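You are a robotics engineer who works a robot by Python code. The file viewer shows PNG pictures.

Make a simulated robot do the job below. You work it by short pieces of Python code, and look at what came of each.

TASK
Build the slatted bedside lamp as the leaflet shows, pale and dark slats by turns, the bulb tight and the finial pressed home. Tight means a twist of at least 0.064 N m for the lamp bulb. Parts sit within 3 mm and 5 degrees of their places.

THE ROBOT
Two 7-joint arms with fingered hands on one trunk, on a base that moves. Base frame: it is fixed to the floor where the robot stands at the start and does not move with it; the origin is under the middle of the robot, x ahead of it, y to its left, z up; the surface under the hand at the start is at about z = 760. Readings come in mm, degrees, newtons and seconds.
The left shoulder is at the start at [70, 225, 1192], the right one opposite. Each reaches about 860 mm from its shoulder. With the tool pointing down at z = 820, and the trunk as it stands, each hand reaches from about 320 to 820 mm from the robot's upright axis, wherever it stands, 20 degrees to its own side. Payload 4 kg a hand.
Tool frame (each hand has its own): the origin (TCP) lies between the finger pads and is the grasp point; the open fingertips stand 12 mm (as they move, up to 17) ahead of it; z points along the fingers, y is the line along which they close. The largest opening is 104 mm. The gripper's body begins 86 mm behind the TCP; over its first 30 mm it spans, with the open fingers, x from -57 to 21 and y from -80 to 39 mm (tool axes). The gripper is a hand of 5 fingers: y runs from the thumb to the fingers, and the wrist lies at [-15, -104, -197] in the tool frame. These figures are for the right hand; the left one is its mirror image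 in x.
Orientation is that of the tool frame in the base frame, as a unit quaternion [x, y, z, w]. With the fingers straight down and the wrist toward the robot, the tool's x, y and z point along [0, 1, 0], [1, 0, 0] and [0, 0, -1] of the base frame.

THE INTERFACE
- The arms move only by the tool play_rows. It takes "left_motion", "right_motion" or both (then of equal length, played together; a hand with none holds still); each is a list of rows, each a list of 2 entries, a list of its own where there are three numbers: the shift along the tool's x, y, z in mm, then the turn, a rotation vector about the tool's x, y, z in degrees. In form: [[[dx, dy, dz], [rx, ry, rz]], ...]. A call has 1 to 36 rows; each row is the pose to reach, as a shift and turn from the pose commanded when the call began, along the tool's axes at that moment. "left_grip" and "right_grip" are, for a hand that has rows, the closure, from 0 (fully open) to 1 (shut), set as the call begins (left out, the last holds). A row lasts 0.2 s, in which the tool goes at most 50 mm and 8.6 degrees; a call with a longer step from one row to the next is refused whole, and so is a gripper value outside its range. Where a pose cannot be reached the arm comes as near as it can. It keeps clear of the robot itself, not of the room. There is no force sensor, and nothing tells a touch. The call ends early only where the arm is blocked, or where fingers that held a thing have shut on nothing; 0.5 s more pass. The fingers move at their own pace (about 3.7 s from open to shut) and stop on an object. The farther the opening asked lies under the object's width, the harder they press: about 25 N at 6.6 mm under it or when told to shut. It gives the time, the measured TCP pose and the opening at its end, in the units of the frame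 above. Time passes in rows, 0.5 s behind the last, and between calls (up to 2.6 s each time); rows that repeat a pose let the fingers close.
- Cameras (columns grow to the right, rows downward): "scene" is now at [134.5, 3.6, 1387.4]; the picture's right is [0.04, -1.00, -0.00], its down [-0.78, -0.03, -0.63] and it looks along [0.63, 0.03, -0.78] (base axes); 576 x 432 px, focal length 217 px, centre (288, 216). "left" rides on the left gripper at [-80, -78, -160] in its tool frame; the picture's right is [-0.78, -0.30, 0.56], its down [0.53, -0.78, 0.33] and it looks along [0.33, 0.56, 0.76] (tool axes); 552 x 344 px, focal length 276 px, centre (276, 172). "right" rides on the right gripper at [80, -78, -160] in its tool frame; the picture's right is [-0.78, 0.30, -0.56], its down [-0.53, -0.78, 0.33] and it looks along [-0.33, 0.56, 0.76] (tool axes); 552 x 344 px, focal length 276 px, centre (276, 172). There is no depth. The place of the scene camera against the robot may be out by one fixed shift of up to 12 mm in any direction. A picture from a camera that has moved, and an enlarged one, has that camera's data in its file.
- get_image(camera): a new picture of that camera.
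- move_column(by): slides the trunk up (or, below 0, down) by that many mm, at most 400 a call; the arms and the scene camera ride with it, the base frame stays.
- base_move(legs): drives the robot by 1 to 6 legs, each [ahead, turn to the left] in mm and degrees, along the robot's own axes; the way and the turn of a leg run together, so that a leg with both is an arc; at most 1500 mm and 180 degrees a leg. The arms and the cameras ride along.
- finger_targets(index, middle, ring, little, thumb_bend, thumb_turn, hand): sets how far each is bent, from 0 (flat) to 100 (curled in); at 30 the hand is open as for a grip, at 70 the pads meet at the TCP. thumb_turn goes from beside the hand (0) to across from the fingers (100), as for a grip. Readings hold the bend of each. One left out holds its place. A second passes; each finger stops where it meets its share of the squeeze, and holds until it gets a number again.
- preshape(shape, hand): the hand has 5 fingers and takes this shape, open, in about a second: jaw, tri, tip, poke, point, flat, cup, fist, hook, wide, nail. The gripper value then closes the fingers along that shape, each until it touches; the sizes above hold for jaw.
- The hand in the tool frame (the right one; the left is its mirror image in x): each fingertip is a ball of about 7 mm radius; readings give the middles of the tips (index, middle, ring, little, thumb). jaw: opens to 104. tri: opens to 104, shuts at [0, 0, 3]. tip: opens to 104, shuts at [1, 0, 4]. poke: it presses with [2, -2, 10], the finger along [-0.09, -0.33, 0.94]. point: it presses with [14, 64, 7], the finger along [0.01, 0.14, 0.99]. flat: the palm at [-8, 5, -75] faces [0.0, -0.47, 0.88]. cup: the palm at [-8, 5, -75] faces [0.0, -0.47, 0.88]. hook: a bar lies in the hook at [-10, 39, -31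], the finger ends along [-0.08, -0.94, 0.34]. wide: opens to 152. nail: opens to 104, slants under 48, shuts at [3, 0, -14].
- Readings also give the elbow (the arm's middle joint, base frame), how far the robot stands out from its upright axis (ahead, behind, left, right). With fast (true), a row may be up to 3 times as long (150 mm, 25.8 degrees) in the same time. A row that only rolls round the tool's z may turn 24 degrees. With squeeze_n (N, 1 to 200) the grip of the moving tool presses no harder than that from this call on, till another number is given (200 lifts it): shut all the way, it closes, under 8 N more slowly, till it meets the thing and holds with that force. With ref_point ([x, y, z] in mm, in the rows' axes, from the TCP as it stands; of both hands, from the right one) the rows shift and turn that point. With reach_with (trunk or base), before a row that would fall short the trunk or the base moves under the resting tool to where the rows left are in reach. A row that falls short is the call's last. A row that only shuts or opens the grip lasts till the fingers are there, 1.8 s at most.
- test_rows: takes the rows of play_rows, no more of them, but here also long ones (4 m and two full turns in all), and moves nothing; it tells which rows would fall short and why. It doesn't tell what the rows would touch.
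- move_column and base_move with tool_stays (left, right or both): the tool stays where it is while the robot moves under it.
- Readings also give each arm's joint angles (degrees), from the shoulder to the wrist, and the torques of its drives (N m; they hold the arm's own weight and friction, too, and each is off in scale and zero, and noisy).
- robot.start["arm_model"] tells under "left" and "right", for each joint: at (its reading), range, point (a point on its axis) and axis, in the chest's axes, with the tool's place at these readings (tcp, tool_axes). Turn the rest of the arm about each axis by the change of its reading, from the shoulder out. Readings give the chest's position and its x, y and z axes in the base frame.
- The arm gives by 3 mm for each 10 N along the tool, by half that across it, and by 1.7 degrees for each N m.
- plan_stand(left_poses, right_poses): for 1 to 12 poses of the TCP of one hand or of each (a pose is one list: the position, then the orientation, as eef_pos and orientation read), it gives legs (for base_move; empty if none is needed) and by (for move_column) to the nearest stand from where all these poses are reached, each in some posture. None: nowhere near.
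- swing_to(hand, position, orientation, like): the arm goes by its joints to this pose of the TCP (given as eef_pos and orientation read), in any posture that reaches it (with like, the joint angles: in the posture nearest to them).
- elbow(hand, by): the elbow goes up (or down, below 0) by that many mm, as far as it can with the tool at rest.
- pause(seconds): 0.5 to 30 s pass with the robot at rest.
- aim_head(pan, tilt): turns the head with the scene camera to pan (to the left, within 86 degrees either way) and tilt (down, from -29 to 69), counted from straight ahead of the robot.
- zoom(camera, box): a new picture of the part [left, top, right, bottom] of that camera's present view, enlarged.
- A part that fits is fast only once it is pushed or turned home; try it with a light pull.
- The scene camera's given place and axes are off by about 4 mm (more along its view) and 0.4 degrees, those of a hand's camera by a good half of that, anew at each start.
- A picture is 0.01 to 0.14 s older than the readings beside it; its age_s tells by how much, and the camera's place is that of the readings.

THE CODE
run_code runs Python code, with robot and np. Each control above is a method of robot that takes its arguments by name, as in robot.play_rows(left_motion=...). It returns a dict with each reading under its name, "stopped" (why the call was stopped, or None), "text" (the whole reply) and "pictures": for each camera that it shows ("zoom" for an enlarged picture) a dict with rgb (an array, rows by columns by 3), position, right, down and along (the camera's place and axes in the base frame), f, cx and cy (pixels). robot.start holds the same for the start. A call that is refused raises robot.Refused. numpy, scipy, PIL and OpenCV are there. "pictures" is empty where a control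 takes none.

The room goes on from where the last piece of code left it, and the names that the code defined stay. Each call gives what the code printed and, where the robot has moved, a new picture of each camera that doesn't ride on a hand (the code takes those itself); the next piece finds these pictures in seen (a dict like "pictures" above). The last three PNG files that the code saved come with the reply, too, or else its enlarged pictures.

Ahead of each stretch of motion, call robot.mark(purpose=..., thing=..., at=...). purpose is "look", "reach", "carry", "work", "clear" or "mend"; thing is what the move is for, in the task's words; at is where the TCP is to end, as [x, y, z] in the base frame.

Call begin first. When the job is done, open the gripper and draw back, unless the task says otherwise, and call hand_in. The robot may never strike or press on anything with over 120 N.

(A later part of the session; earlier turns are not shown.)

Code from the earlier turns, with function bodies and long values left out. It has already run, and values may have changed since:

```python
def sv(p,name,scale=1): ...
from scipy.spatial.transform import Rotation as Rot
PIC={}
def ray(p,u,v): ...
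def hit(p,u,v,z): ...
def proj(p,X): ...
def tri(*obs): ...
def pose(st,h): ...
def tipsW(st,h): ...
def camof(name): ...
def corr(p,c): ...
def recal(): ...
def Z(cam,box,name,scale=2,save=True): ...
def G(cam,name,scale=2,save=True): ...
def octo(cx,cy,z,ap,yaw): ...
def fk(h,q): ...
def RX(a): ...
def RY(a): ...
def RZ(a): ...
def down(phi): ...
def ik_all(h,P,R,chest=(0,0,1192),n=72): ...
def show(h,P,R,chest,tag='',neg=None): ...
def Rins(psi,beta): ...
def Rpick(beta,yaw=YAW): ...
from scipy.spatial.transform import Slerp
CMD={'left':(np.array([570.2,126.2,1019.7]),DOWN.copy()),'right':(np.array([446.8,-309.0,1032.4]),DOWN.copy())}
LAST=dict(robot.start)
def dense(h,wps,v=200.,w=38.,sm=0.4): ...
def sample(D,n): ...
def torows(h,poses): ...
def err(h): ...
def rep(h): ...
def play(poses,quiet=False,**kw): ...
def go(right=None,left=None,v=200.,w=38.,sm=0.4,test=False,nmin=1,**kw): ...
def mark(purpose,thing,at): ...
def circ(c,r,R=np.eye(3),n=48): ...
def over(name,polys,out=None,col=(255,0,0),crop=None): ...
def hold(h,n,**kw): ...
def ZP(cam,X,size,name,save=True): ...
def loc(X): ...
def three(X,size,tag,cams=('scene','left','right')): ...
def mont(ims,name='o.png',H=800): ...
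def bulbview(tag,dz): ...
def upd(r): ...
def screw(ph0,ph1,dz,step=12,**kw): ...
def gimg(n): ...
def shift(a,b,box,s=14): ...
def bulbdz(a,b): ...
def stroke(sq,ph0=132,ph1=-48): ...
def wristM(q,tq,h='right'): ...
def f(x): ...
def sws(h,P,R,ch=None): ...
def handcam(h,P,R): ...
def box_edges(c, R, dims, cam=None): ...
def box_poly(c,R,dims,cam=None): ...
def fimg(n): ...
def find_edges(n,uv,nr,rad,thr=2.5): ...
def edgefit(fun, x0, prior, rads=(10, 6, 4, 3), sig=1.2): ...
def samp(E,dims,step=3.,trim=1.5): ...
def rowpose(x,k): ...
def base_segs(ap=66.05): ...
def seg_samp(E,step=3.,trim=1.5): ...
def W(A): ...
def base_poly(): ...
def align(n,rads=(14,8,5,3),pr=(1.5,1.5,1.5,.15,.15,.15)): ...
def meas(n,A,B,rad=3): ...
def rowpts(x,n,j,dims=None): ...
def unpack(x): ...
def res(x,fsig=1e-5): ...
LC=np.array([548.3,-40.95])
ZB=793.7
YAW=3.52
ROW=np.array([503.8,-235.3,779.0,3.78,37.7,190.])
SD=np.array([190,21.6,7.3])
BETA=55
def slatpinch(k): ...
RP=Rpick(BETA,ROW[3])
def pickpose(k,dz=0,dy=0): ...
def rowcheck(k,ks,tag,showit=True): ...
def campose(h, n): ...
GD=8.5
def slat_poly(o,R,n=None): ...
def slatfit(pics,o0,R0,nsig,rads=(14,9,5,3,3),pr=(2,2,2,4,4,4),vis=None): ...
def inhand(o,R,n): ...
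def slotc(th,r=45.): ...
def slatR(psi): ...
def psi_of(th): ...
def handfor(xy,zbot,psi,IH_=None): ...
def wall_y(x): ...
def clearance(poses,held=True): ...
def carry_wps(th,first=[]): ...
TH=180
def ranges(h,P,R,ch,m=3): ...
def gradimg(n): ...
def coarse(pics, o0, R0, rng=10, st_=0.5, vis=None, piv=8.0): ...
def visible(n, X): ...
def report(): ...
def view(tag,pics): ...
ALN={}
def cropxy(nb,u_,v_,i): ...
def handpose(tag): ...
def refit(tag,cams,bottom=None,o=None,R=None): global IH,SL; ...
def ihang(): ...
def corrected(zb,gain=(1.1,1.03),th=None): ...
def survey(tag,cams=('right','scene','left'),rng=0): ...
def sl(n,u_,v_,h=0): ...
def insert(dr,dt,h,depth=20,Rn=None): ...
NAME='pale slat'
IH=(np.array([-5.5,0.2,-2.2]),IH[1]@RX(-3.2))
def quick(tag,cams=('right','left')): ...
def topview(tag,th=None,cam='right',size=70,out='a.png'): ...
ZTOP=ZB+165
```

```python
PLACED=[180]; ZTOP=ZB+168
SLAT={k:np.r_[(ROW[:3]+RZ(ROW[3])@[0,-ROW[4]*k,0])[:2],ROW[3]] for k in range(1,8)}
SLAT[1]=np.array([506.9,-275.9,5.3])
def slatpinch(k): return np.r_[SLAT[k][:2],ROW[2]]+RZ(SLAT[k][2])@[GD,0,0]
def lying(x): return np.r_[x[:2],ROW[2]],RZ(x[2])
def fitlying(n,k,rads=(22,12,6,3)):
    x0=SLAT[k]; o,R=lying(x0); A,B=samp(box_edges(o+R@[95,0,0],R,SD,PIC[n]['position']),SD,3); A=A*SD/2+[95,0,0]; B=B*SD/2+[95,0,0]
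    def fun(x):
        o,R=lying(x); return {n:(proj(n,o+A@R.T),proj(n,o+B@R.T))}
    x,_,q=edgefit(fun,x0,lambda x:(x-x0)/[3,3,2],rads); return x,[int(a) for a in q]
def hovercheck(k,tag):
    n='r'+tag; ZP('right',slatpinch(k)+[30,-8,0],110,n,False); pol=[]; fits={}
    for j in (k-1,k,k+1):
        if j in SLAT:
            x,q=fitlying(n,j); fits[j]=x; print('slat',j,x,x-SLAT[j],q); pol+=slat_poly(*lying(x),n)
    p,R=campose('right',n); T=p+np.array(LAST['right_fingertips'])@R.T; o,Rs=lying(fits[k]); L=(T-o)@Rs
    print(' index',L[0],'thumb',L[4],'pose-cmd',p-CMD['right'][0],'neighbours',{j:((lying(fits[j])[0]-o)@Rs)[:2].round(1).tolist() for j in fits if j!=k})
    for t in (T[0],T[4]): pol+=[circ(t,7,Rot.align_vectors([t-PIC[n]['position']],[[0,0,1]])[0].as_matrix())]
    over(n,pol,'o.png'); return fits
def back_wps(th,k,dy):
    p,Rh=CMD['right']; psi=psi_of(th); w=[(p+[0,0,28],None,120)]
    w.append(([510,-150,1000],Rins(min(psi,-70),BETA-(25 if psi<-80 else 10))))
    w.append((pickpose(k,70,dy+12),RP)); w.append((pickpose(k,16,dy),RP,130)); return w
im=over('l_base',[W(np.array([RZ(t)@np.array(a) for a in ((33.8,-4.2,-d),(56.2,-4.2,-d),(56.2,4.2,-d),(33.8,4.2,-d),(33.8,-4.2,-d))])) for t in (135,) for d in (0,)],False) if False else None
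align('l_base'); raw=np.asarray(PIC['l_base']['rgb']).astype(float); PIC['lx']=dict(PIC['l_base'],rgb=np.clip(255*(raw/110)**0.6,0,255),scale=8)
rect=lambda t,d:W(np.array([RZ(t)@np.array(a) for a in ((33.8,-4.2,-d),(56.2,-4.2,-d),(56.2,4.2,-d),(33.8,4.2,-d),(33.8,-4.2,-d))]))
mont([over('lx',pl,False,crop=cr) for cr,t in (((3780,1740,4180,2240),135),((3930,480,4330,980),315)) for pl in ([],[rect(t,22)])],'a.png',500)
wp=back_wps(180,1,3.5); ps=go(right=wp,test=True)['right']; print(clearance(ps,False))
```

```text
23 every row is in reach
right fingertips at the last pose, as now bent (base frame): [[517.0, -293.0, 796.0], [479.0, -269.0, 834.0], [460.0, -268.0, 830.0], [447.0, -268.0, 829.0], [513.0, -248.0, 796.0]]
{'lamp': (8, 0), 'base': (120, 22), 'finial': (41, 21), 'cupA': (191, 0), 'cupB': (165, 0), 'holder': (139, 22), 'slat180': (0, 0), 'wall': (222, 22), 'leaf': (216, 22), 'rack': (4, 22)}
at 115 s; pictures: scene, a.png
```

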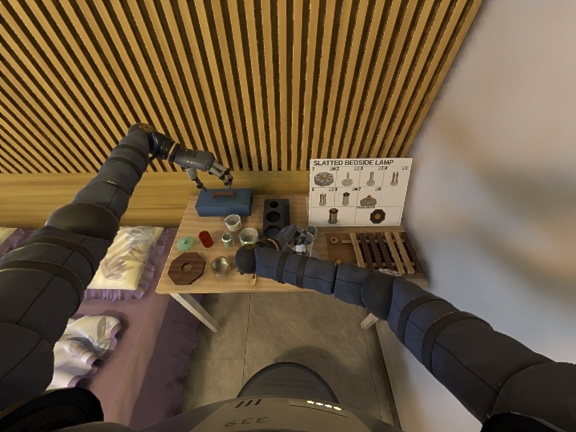

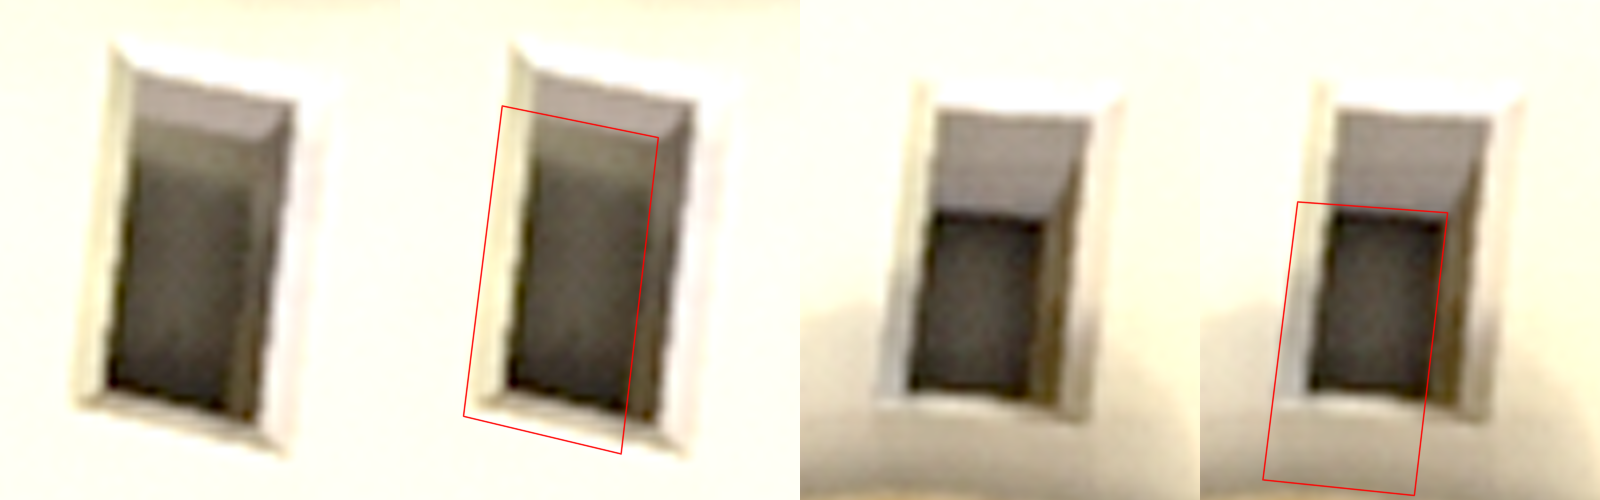

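```python
mark('reach',NAME,pickpose(1))
go(right=wp); print(LAST['right_fingertips'])
fits=hovercheck(1,'30')
```

```text
right t 120.1 pos [513.7, -269.4, 798.5] err [0.64 2.36 1.05] [0.06 0.2  0.2 ] w 29.4 
  q [9.2, 19.7, -40.9, 76.0, -29.8, -71.9, 148.4] elbow [134.3, -323.6, 1068.8] chest 1376.8 out 404.0 
  tq [9.46, 3.62, 2.28, 4.94, -0.95, -0.17, 0.0]
[[-0.2, 21.7, 4.4], [-7.9, -4.1, -46.9], [-25.3, -7.5, -55.1], [-36.3, -8.0, -62.2], [-0.1, -23.2, 3.3]]
slat 1 [ 505.5  -276.55    5.54] [-1.4  -0.65  0.24] [109, 111]
slat 2 [ 508.46 -310.01    3.78] [-0.31  0.53  0.  ] [100, 101]
 index [ 10.57 -15.44  15.81] thumb [11.35 29.46 16.7 ] pose-cmd [0.64 2.36 1.05] neighbours {2: [-0.3, -33.6]}
at 120 s; pictures: scene, o.png
```

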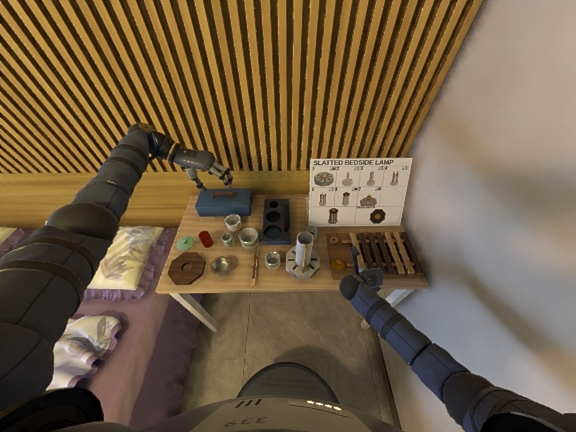

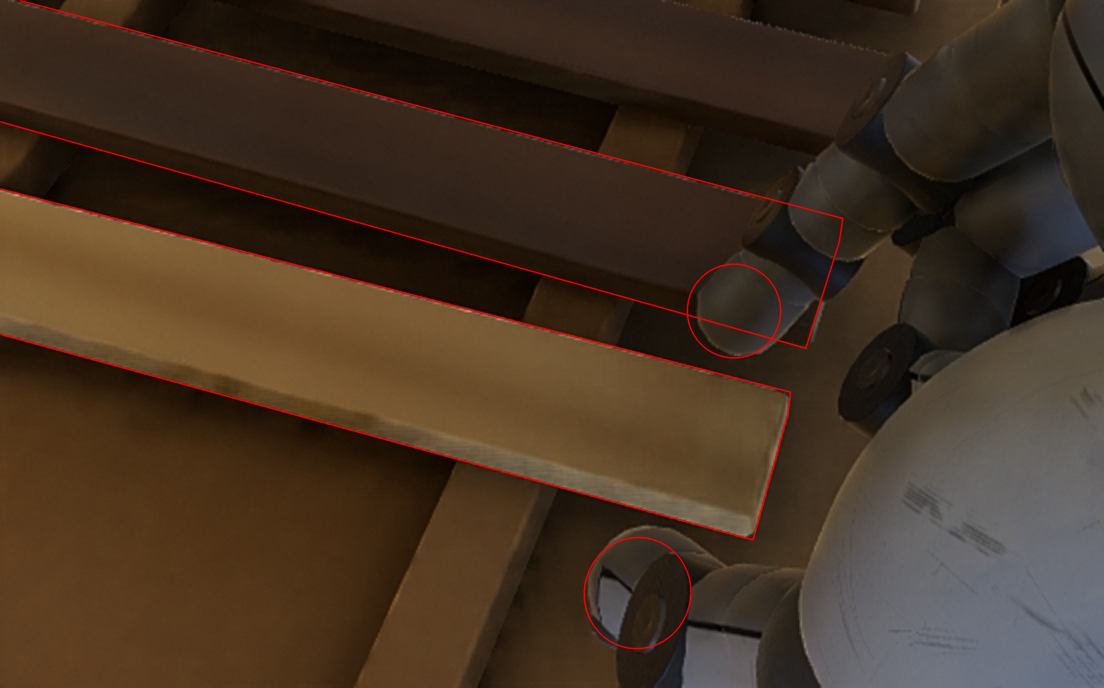

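```python
IH0=(np.array([-5.6,0.2,-2.2]),RP.T@RZ(ROW[3]))
def pick(k,dx,dy0,dy1,dy2,sq=15):
    p,Rh=CMD['right']; F=RZ(ROW[3]); mark('reach',NAME,p+F@[dx,dy2,-16])
    go(right=[(p+F@[dx,dy0,-8],None,40),(p+F@[dx,dy0,-12],None,30),(p+F@[dx,dy1,-16],None,25)],sm=0.2,quiet=True)
    play({'right':[(p+F@[dx,dy2,-16],Rh)]*3},right_grip=1.0,squeeze_n=sq); print(LAST['right_fingertips'])
pick(1,-1.2,-1.0,2.5,-0.5)
SLAT[1]=np.array([505.5,-270.5,3.3]); fits=hovercheck(1,'31')
IH=IH0; TH=0
def lift_wps(k):
    p,Rh=CMD['right']; return [(p+[0,0,45],None,150),(p+[0,6,95],RY(12)@Rh)]
def full_carry(k):
    w=carry_wps(TH,lift_wps(k))[:-2]
    return w+[(*handfor(slotc(TH,47),ZB+14,psi_of(TH)),100),(*handfor(slotc(TH,46),ZB+6,psi_of(TH)),50)]
wp=full_carry(1); ps=go(right=wp,test=True)['right']; print(clearance(ps))
```

```text
right t 122.3 pos [510.0, -271.6, 782.5] err [-1.89  0.74  1.05] [0.09 0.2  0.1 ] w 14.5 
  q [9.3, 18.8, -41.0, 72.3, -31.0, -69.5, 150.3] elbow [135.8, -318.6, 1067.0] chest 1376.8 out 398.0 
  tq [9.72, 2.73, 2.16, 4.51, -1.0, -0.18, 0.05]
[[2.1, 14.2, 4.1], [-7.4, -3.6, -50.0], [-25.7, -7.1, -57.9], [-36.0, -7.2, -64.0], [-0.5, -17.2, 2.7]]
slat 1 [ 506.18 -271.36    6.19] [ 0.68 -0.86  2.89] [99, 105]
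slat 2 [ 508.17 -313.45    5.45] [-0.6  -2.92  1.67] [104, 111]
 index [  7.26 -15.     1.34] thumb [ 5.59 16.49  0.99] pose-cmd [-1.89  0.74  1.05] neighbours {2: [-2.6, -42.1]}
27 every row is in reach
right fingertips at the last pose, as now bent (base frame): [[608.0, -37.0, 981.0], [587.0, 0.0, 1020.0], [585.0, -4.0, 1039.0], [584.0, -5.0, 1051.0], [577.0, -40.0, 984.0]]
{'lamp': (16, 25), 'base': (6, 26), 'finial': (28, 17), 'cupA': (44, 22), 'cupB': (94, 26), 'holder': (30, 11), 'slat180': (48, 15), 'wall': (222, 0), 'leaf': (61, 0), 'rack': (17, 26)}
at 122 s; pictures: scene, o.png
```

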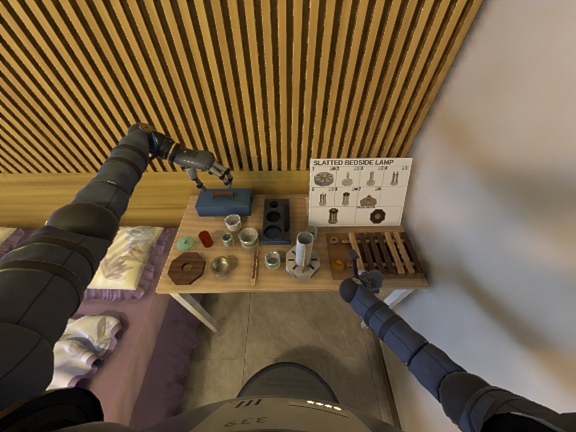

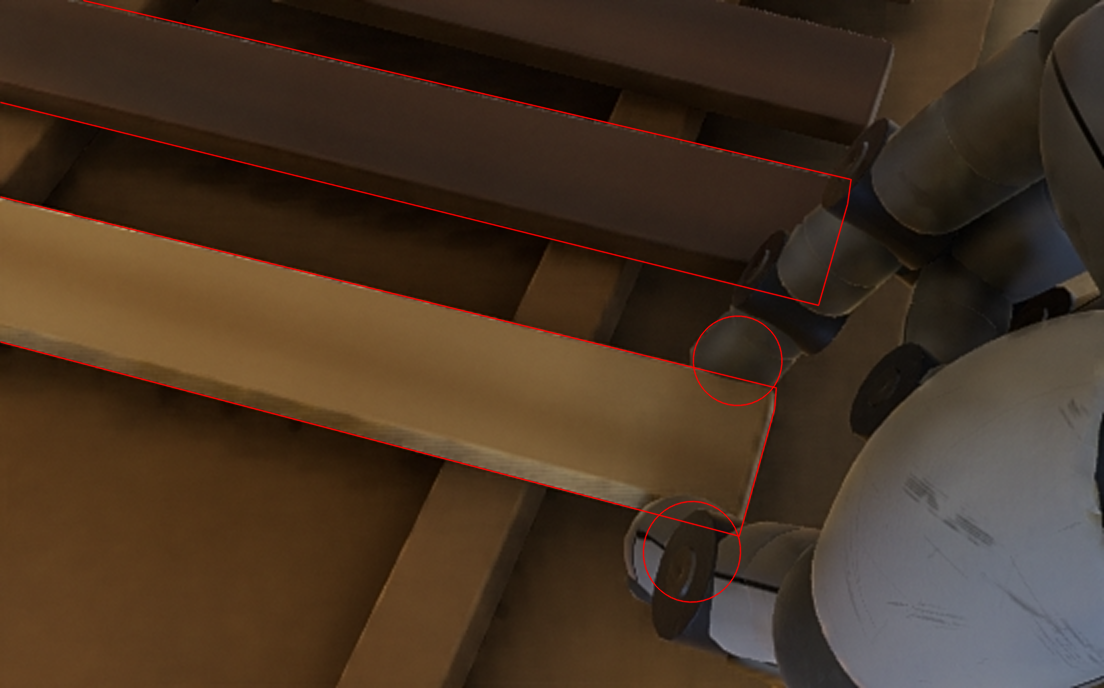

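```python
SLAT[2]=fits[2]; del SLAT[1]
IH=(np.array([-4.4,0.2,-1.2]),RP.T@RZ(ROW[3]+1.0))
wp=full_carry(1); mark('carry',NAME,wp[-1][0])
go(right=wp); print(LAST['right_fingertips'])
SD=np.array([190,21.2,7.0])
OA,OB=seg_samp(base_segs()[::5],2.)
survey('32',('right','left','scene'),6)
```

```text
right t 128.0 pos [593.6, -37.3, 987.6] err [-0.39 -0.7   2.2 ] [0.27 0.23 0.09] w 15.3 
  q [54.4, -8.9, -85.0, 52.9, -4.3, -99.4, 43.2] elbow [332.4, -153.2, 1189.1] chest 1377.0 out 308.0 
  tq [17.31, -3.89, 3.23, 2.32, -1.26, -0.29, 0.11]
[[2.1, 14.2, 4.1], [-7.4, -2.7, -59.2], [-24.5, -3.9, -64.6], [-37.0, -6.7, -69.9], [2.6, -17.4, 2.3]]
r32b [ 0.65 -0.19 -0.97 -0.06 -0.06  0.04] [43, 45]
l32b [ 1.34  0.14  0.15 -0.08  0.    0.04] [151, 153]
s32b [-0.3  -0.01  0.66 -0.02  0.   -0.02] [136, 141]
coarse [ 0.  -1.5 -1.5] 272
fit [2.87 0.33 0.17 1.56 0.28 0.18] sd [0.18 0.16 0.2  0.47 0.08 0.04] n ['l', 'r', 's'] [ 0.07  0.04  0.06  0.09  0.04  0.04 -0.17 -0.08 -0.13] [297, 331]
fit [-0.03  0.   -0.07  1.04 -0.01  0.02] sd [0.16 0.15 0.18 0.29 0.06 0.03] n ['l', 'r', 's'] [ 0.03 -0.01  0.1   0.16  0.09  0.06 -0.19 -0.08 -0.15] [543, 606]
top (rad,tan,z) [ -0.37   0.1  195.89] bottom [3.5 5.1 6. ] rot [ 1.53 -1.13 -2.52] ih [-2.1  -0.32  0.45]
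droop,yaw,roll [-1.24 -0.3   2.61]
at 128 s; pictures: scene, a.png, b.png
```

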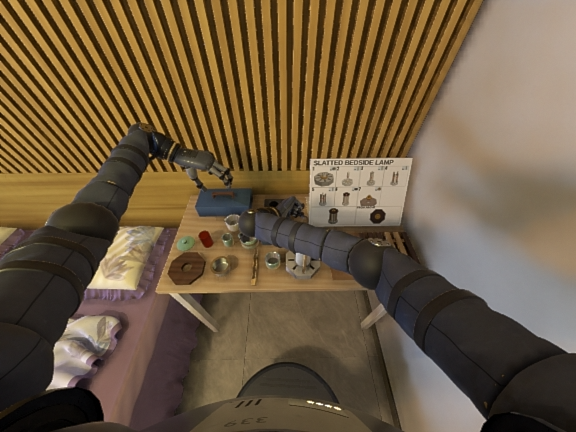

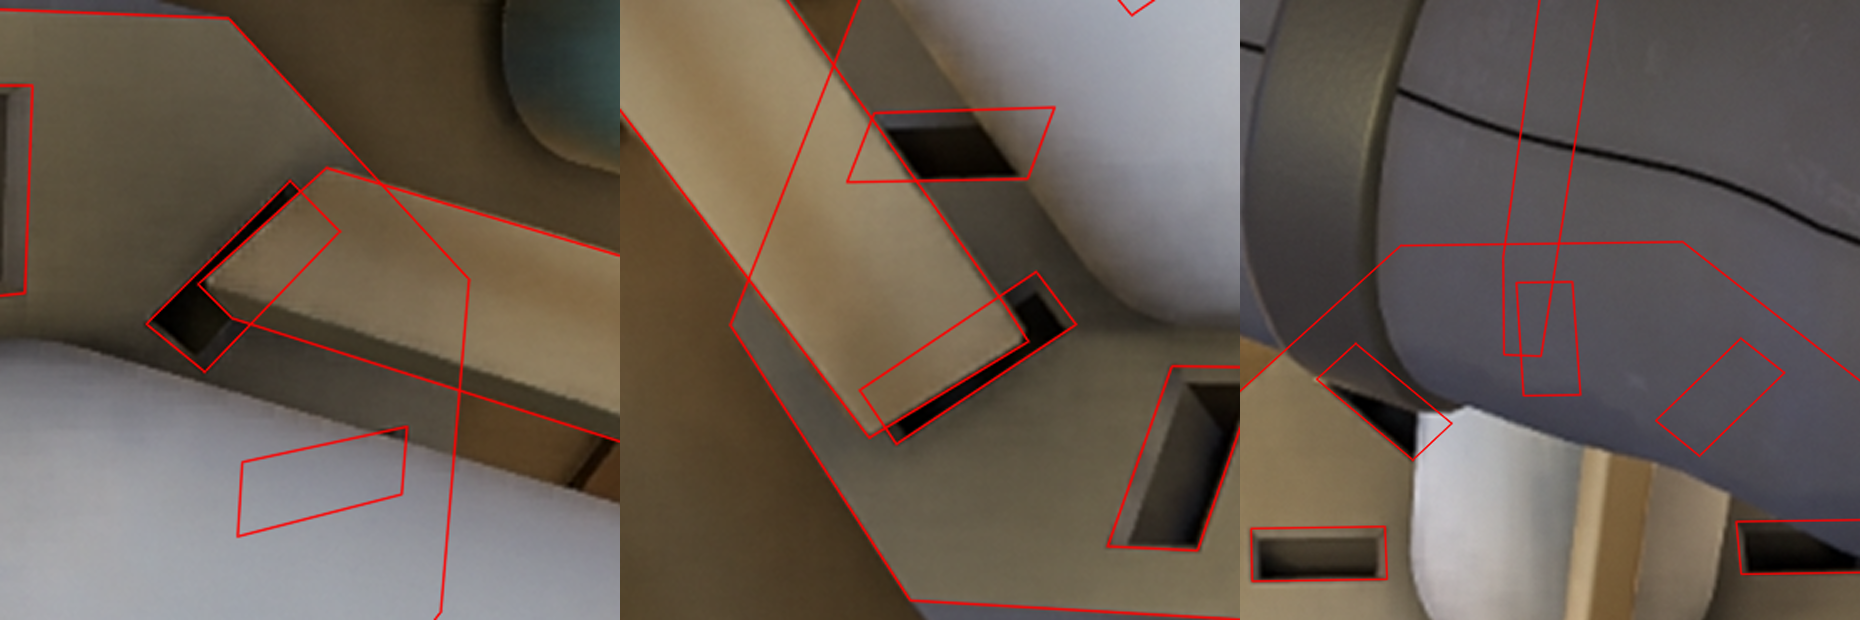

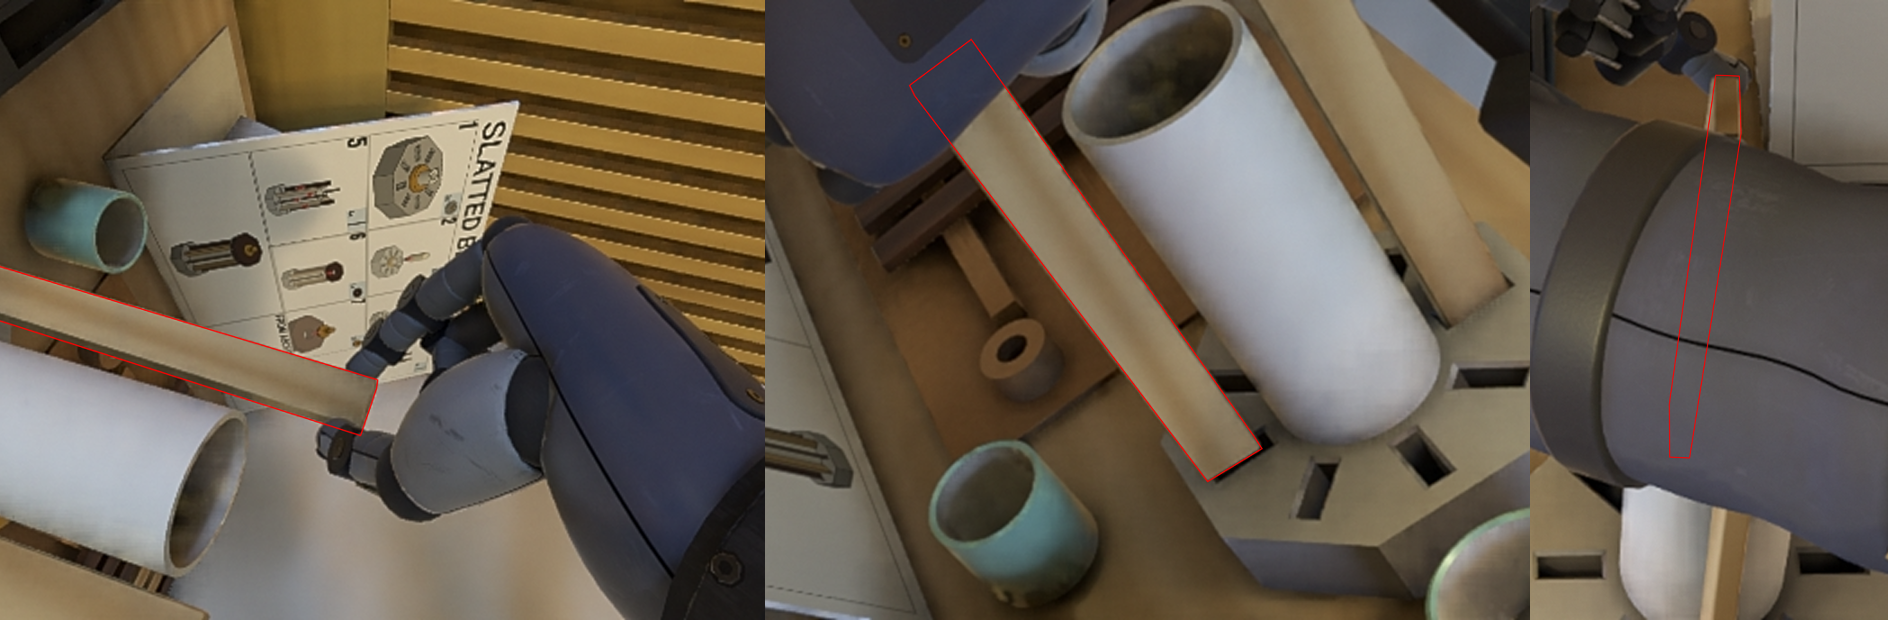

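```python
P,Rh=corrected(3)
mark('carry',NAME,P)
go(right=[(P,Rh)],v=30,w=10); print(LAST['right_fingertips'])
survey('33',('right','left','scene'))
```

```text
right t 129.3 pos [593.8, -35.7, 985.1] err [-0.43  1.03  2.65] [0.02 0.02 0.18] w 15.3 
  q [54.1, -8.6, -86.2, 53.7, -4.6, -98.8, 41.1] elbow [335.8, -155.6, 1189.9] chest 1377.0 out 308.0 
  tq [18.13, -3.03, 3.61, 2.45, -1.21, -0.42, 0.09]
[[2.1, 14.2, 4.1], [-7.4, -2.7, -59.2], [-24.5, -3.9, -64.6], [-37.0, -6.7, -69.9], [2.6, -17.4, 2.3]]
r33b [ 0.15 -0.31 -1.42  0.   -0.06 -0.03] [42, 47]
l33b [ 1.11  0.04  0.16 -0.1   0.02  0.07] [153, 154]
s33b [-0.62  0.36  0.95  0.    0.01 -0.03] [127, 129]
fit [-0.53  0.71 -1.05  1.12  0.02 -0.03] sd [0.17 0.15 0.19 0.36 0.06 0.04] n ['l', 'r', 's'] [-0.01  0.09 -0.16  0.06  0.17  0.19 -0.05 -0.27 -0.02] [322, 347]
fit [-0.02  0.09 -0.03 -1.07  0.04 -0.05] sd [0.16 0.15 0.18 0.26 0.05 0.03] n ['l', 'r', 's'] [-0.    0.01 -0.18  0.02  0.28  0.18 -0.01 -0.3   0.01] [577, 617]
top (rad,tan,z) [ -0.92   1.14 193.52] bottom [-0.33  0.06  3.52] rot [-0.32 -0.18 -0.06] ih [-3.12 -1.17  1.02]
droop,yaw,roll [-1.17 -0.38  2.66]
at 129 s; pictures: scene, a.png, b.png
```

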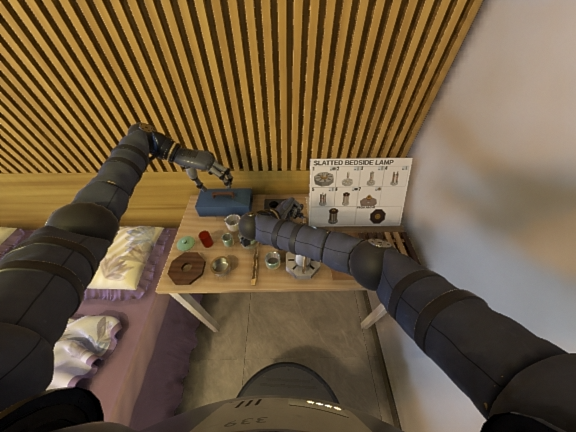

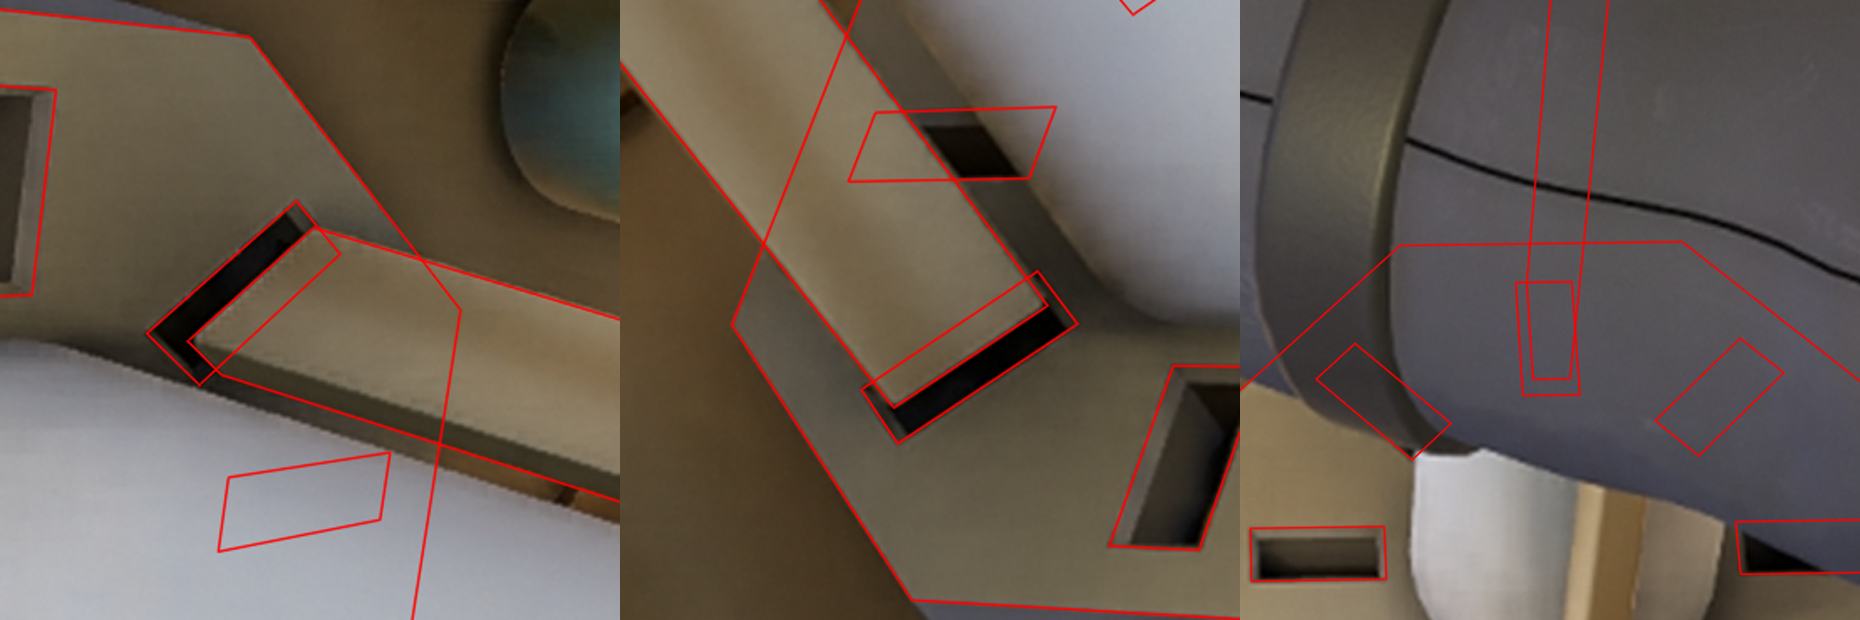

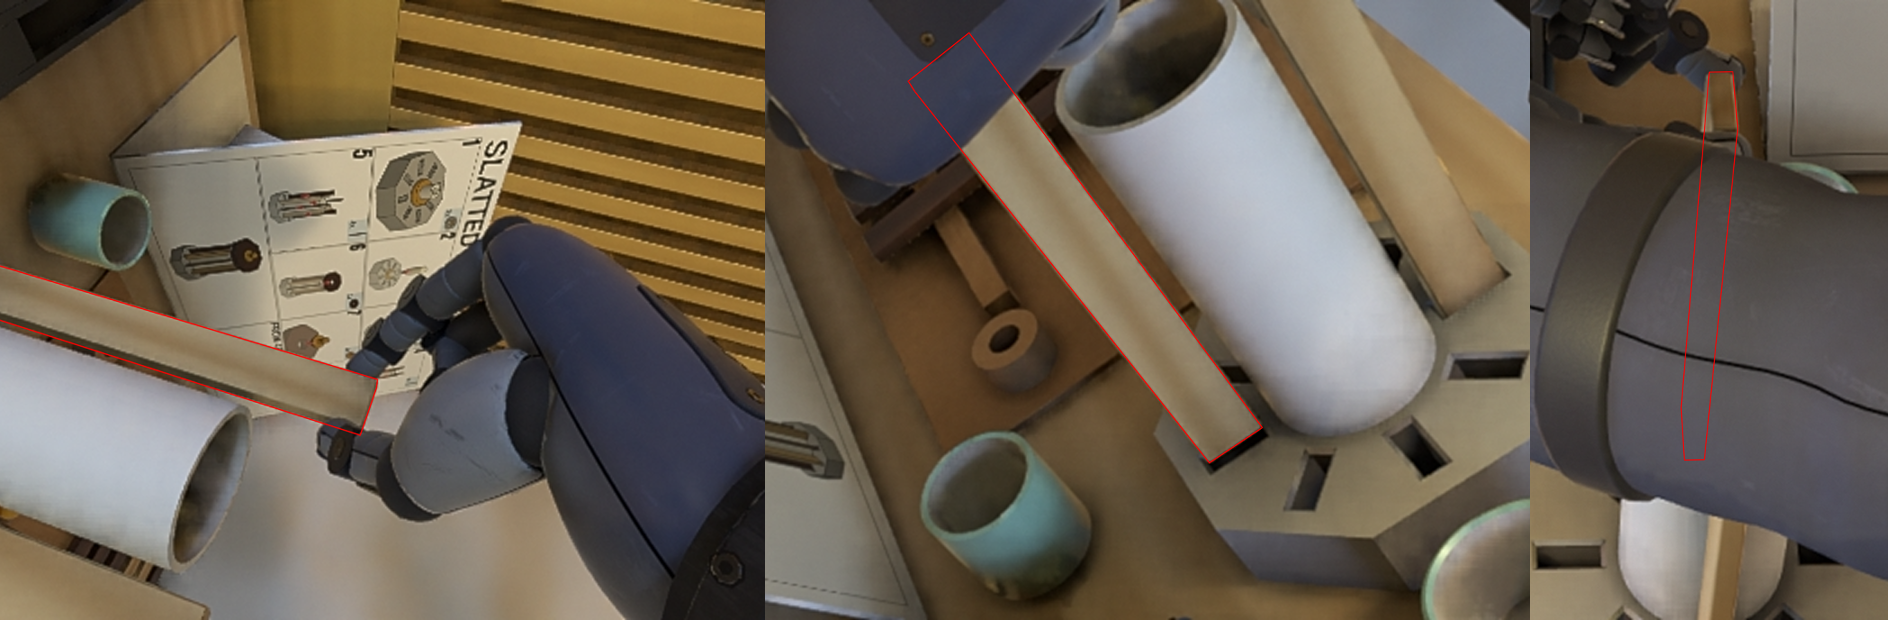

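```python
def bottom_off():
    o,R=SL; return (o+190*R[:,0]-np.r_[slotc(TH),ZB])@RZ(TH+YAW)
def insert_release(tag,depth,cams=('right','left','scene'),off=None):
    b=bottom_off() if off is None else off; insert(b[0],b[1],b[2],depth)
    survey(tag,cams); b=bottom_off()
    if abs(b[0])<2 and abs(b[1])<2.5 and abs(b[2]+depth)<3:
        mark('clear',NAME,CMD['right'][0]); hold('right',1,right_grip=0.74,quiet=True); print(LAST['right_fingertips']); topview(tag+'t',out='b.png'); PLACED.append(TH)
    else: print('NOT RELEASED')
insert_release('34',19)
```

```text
right t 130.7 pos [595.1, -37.4, 961.3] err [ 0.53 -0.62  1.38] [0.13 0.06 0.07] w 13.5 
  q [52.4, -10.2, -86.7, 48.4, -5.6, -95.3, 42.8] elbow [325.6, -147.4, 1182.1] chest 1377.0 out 308.0 
  tq [17.16, -4.18, 2.7, 2.57, -1.29, -0.32, 0.18]
[[-0.1, 14.0, 3.6], [-7.4, -2.7, -59.2], [-24.5, -3.9, -64.6], [-37.0, -6.7, -69.9], [1.6, -18.0, 3.7]]
r34b [ 0.64 -0.26  0.68 -0.01  0.05  0.05] [42, 45]
l34b [ 1.16  0.13  0.19 -0.09  0.01  0.05] [151, 153]
s34b [-0.69  0.36  1.   -0.01  0.03 -0.04] [109, 116]
fit [-1.22  2.17  0.79  1.38 -1.11  0.13] sd [0.18 0.16 0.2  0.42 0.16 0.06] n ['l', 'r', 's'] [ 0.13  0.15 -0.15 -0.02  0.04  0.25 -0.12 -0.18 -0.09] [251, 262]
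fit [-0.09 -0.04  0.11 -0.4  -0.09  0.09] sd [0.17 0.15 0.18 0.33 0.09 0.04] n ['l', 'r', 's'] [ 0.25  0.17 -0.15 -0.1   0.11  0.25 -0.15 -0.27 -0.1 ] [444, 482]
top (rad,tan,z) [ -0.46  -1.41 171.55] bottom [ -0.55   1.41 -18.43] rot [ 0.85  0.03 -1.08] ih [-3.65 -3.27 -0.53]
droop,yaw,roll [-2.39 -0.23  3.63]
[[0.3, 20.9, 5.7], [-8.1, -4.5, -50.2], [-25.2, -7.5, -57.8], [-35.5, -7.5, -64.0], [0.6, -22.1, 3.1]]
at 132 s; pictures: scene, a.png, b.png
```

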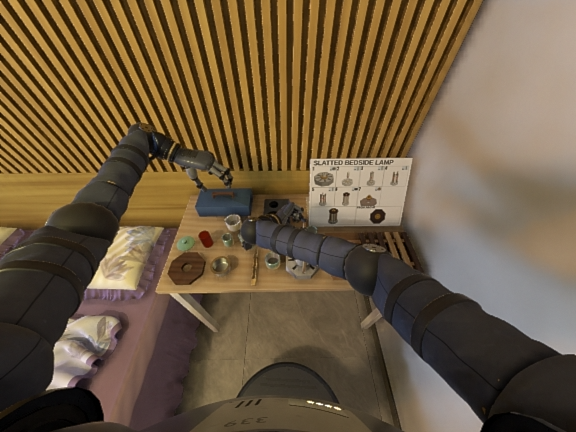

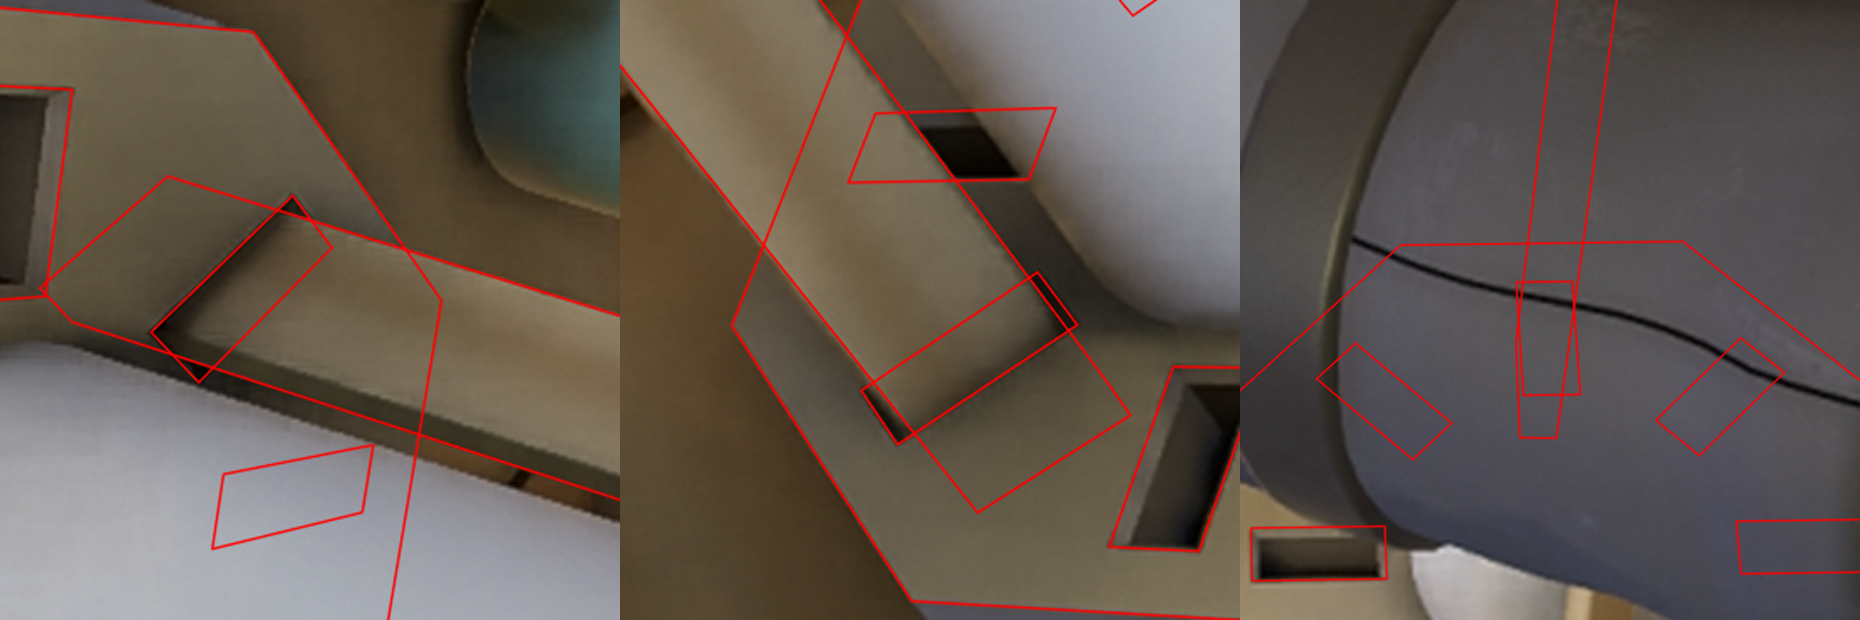

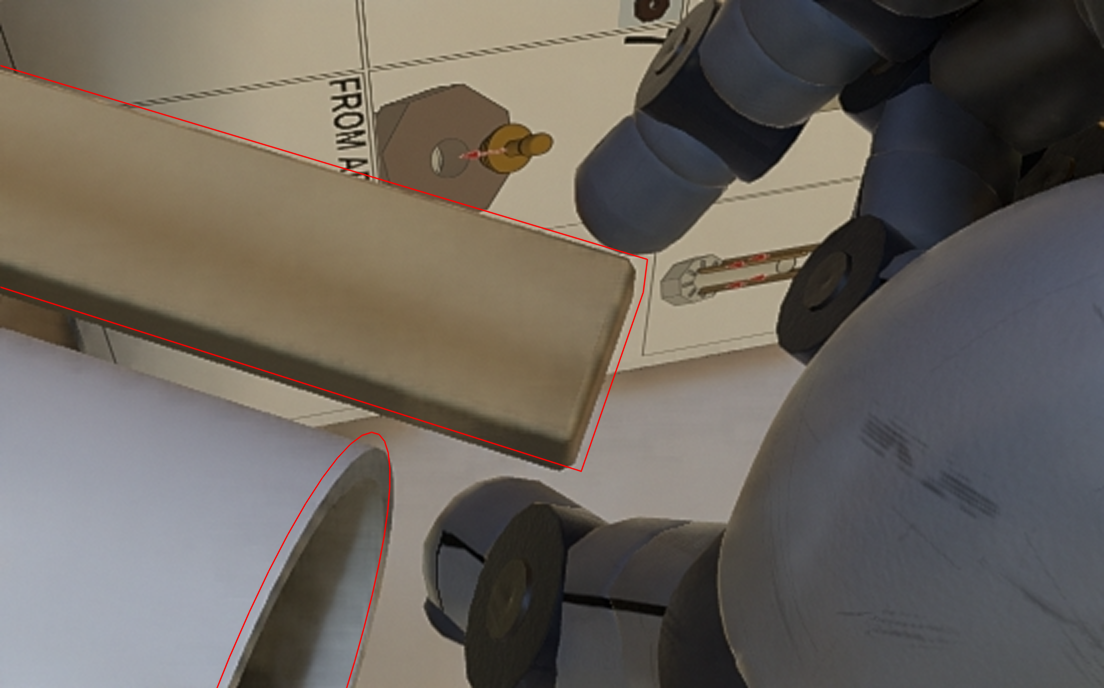

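```python
GD=7.5
def back_wps(th,k,dy):
    p,Rh=CMD['right']; psi=psi_of(th); w=[(p+[0,0,30],None,120)]
    tgt=pickpose(k,70,dy+12)
    if psi<-80: w.append(([520,-170,1000],Rins(psi+0,BETA-22)))
    else: w.append(([520,-170,1000],Rins(-70,BETA-10)))
    w.append((tgt,RP)); w.append((pickpose(k,16,dy),RP,130)); return w
wp=back_wps(0,5,-1.5); ps=go(right=wp,test=True)['right']; print(clearance(ps,False))
mark('reach',NAME,pickpose(5))
go(right=wp,right_grip=0.785); print(LAST['right_fingertips'])
fits=hovercheck(5,'35')
```

```text
24 every row is in reach
right fingertips at the last pose, as now bent (base frame): [[526.0, -445.0, 795.0], [487.0, -421.0, 834.0], [467.0, -420.0, 832.0], [455.0, -420.0, 831.0], [523.0, -402.0, 797.0]]
{'lamp': (11, 0), 'base': (162, 0), 'finial': (135, 13), 'cupA': (150, 0), 'cupB': (143, 0), 'holder': (206, 10), 'slat180': (46, 0), 'slat0': (0, 0), 'wall': (69, 23), 'leaf': (190, 0), 'rack': (4, 23)}
right t 137.5 pos [521.8, -424.0, 798.6] err [0.07 0.53 1.15] [0.03 0.05 0.32] w 23.2 
  q [11.4, 37.2, -41.9, 72.0, -16.9, -57.3, 150.6] elbow [139.0, -411.9, 1112.0] chest 1376.1 out 492.0 
  tq [10.28, 8.67, 3.45, 3.26, -0.95, -0.28, 0.04]
[[-0.6, 19.5, 4.1], [-8.8, -3.9, -48.2], [-25.4, -6.8, -55.2], [-35.9, -7.9, -62.4], [0.6, -18.1, 2.2]]
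slat 4 [ 515.24 -384.84    3.74] [ 1.5   0.93 -0.04] [55, 58]
slat 5 [ 516.74 -422.23    3.89] [0.51 1.16 0.11] [63, 101]
slat 6 [ 519.19 -459.51    3.91] [0.48 1.5  0.13] [100, 103]
 index [  6.86 -21.6   15.84] thumb [ 6.63 16.   18.19] pose-cmd [0.07 0.53 1.15] neighbours {4: [1.0, 37.4], 6: [-0.1, -37.4]}
at 138 s; pictures: scene, o.png
```

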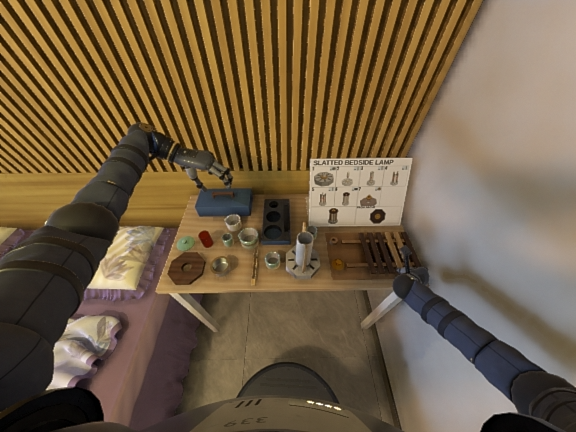

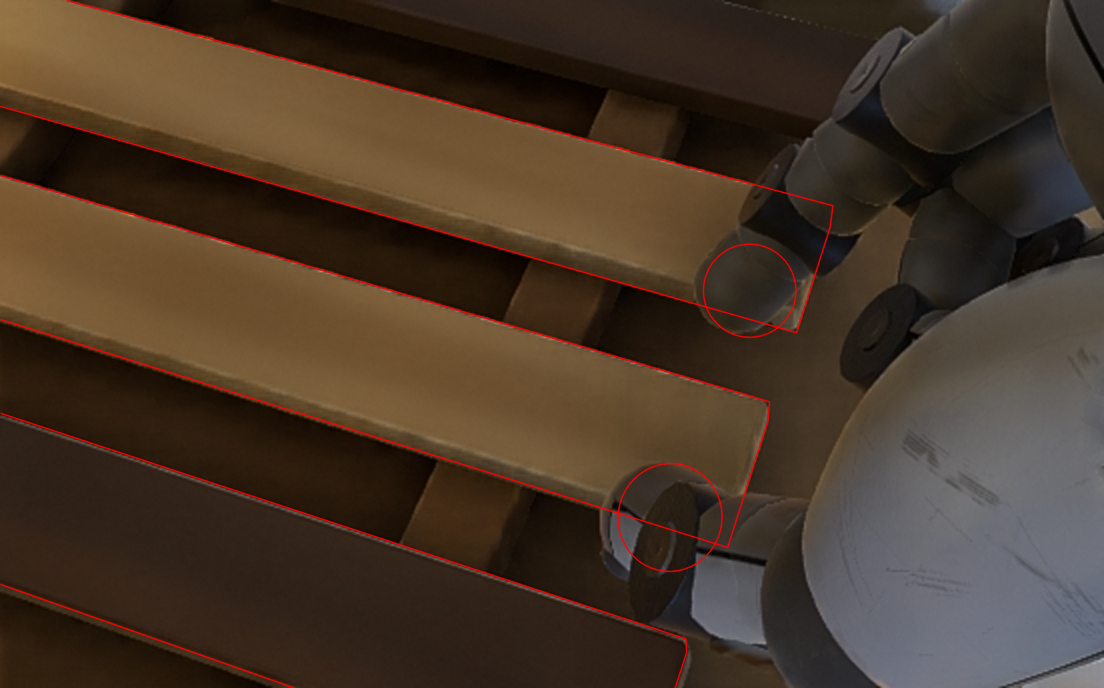

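```python
for j in fits: SLAT[j]=fits[j]
pick(5,0.5,2.9,2.9,2.9)
fits=hovercheck(5,'36')
TH=90; IH=(np.array([-3.5,-0.2,-0.2]),RP.T@RZ(ROW[3])@RY(-0.7)@RX(2))
wp=full_carry(5); ps=go(right=wp,test=True)['right']; print(clearance(ps))
```

```text
right t 140.1 pos [523.6, -420.3, 782.2] err [1.56 1.3  0.75] [0.03 0.05 0.32] w 17.8 
  q [12.0, 34.8, -42.2, 67.7, -19.0, -55.2, 152.0] elbow [141.3, -402.0, 1109.5] chest 1376.1 out 480.0 
  tq [9.92, 8.24, 3.17, 3.35, -0.94, -0.23, 0.07]
[[-0.3, 14.8, 3.9], [-9.9, -3.8, -54.4], [-25.2, -6.5, -62.5], [-35.4, -7.6, -68.6], [0.7, -15.3, 3.5]]
slat 4 [ 514.3  -380.23    2.1 ] [-0.94  4.61 -1.64] [55, 55]
slat 5 [ 515.62 -422.47    5.32] [-1.12 -0.25  1.43] [77, 106]
slat 6 [ 520.55 -462.96    5.98] [ 1.36 -3.45  2.07] [104, 107]
 index [  9.83 -13.4   -0.23] thumb [11.04 16.68  0.79] pose-cmd [1.56 1.3  0.75] neighbours {4: [2.6, 42.2], 6: [1.2, -40.8]}
35 right hand would fall short: row 32 (row 32: the arm would meet the robot's body; short by 10.0 mm and 184.0 degrees; another posture of the arm reaches the last pose; with reach_with the robot looks for a place from which the rows are in reach)
right fingertips at the last pose, as now bent (base frame): [[545.0, 21.0, 986.0], [504.0, -2.0, 1027.0], [506.0, -5.0, 1044.0], [508.0, -5.0, 1056.0], [547.0, -10.0, 986.0]]
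{'lamp': (16, 33), 'base': (6, 34), 'finial': (9, 15), 'cupA': (126, 13), 'cupB': (29, 31), 'holder': (56, 12), 'slat180': (35, 26), 'slat0': (38, 34), 'wall': (72, 0), 'leaf': (59, 0), 'rack': (17, 34)}
at 140 s; pictures: scene, o.png
```

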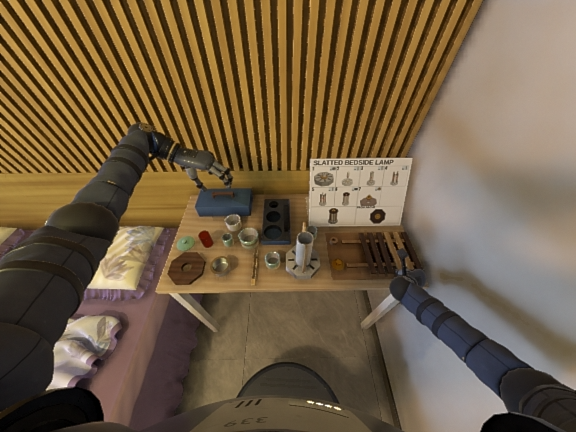

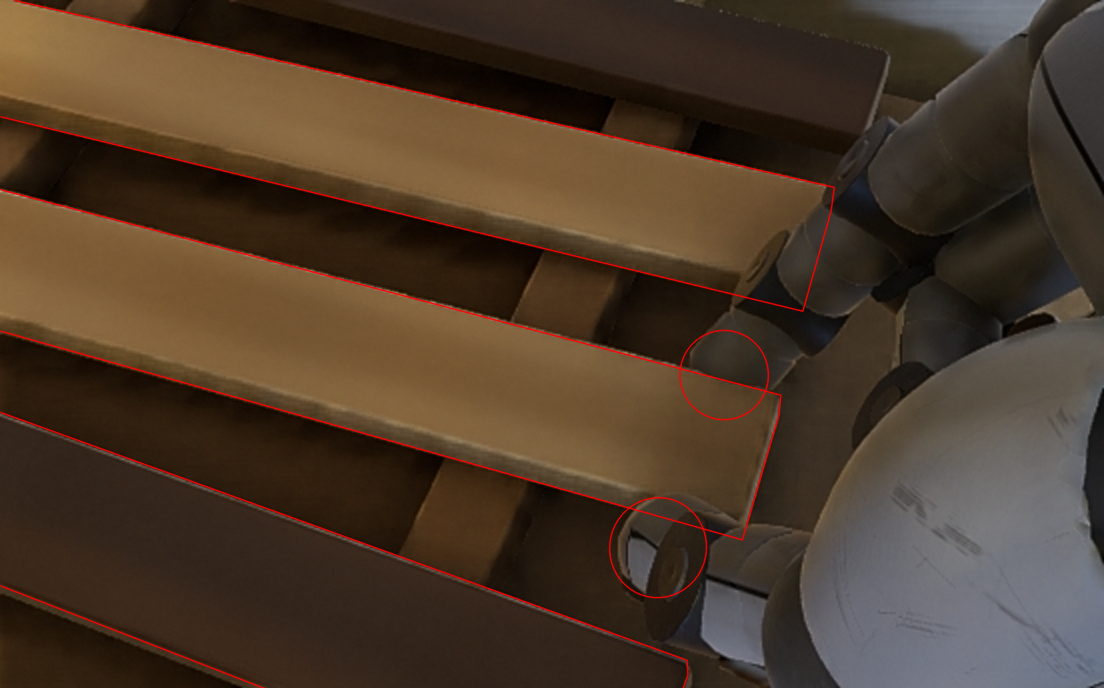

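```python
def torows(h,poses):
    p0,R0=CMD[h]; rows=[]; prev=np.zeros(3)
    for p,R in poses:
        rv=np.degrees(Rot.from_matrix(R0.T@R).as_rotvec()); a=np.linalg.norm(rv)
        if a>1:
            alt=rv*(a-360)/a
            if np.linalg.norm(alt-prev)<np.linalg.norm(rv-prev): rv=alt
        prev=rv; rows.append([(R0.T@(p-p0)).round(3).tolist(),rv.round(4).tolist()])
    return rows
def full_carry(k):
    w=carry_wps(TH,lift_wps(k))[:-2]
    (pa,Ra),(pb,Rb)=w[1][:2],w[2][:2]
    w.insert(2,((pa+pb)/2+[0,0,28],Slerp([0,1],Rot.from_matrix([Ra,Rb]))(0.5).as_matrix()))
    return w+[(*handfor(slotc(TH,47),ZB+14,psi_of(TH)),100),(*handfor(slotc(TH,45.5),ZB+6,psi_of(TH)),50)]
SLAT[4]=fits[4]; SLAT[6]=fits[6]; del SLAT[5]
IH=(np.array([-5.5,-0.2,-1.5]),RP.T@RZ(ROW[3]+0.3)@RY(-0.7)@RX(2))
wp=full_carry(5); ps=go(right=wp,test=True)['right']; print(clearance(ps))
```

```text
35 every row is in reach
right fingertips at the last pose, as now bent (base frame): [[545.0, 20.0, 984.0], [504.0, -3.0, 1024.0], [506.0, -6.0, 1042.0], [508.0, -6.0, 1054.0], [547.0, -11.0, 984.0]]
{'lamp': (15, 34), 'base': (6, 34), 'finial': (24, 16), 'cupA': (128, 13), 'cupB': (29, 31), 'holder': (73, 12), 'slat180': (35, 26), 'slat0': (37, 34), 'wall': (72, 0), 'leaf': (61, 0), 'rack': (17, 34)}
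at 140 s; pictures: scene
```

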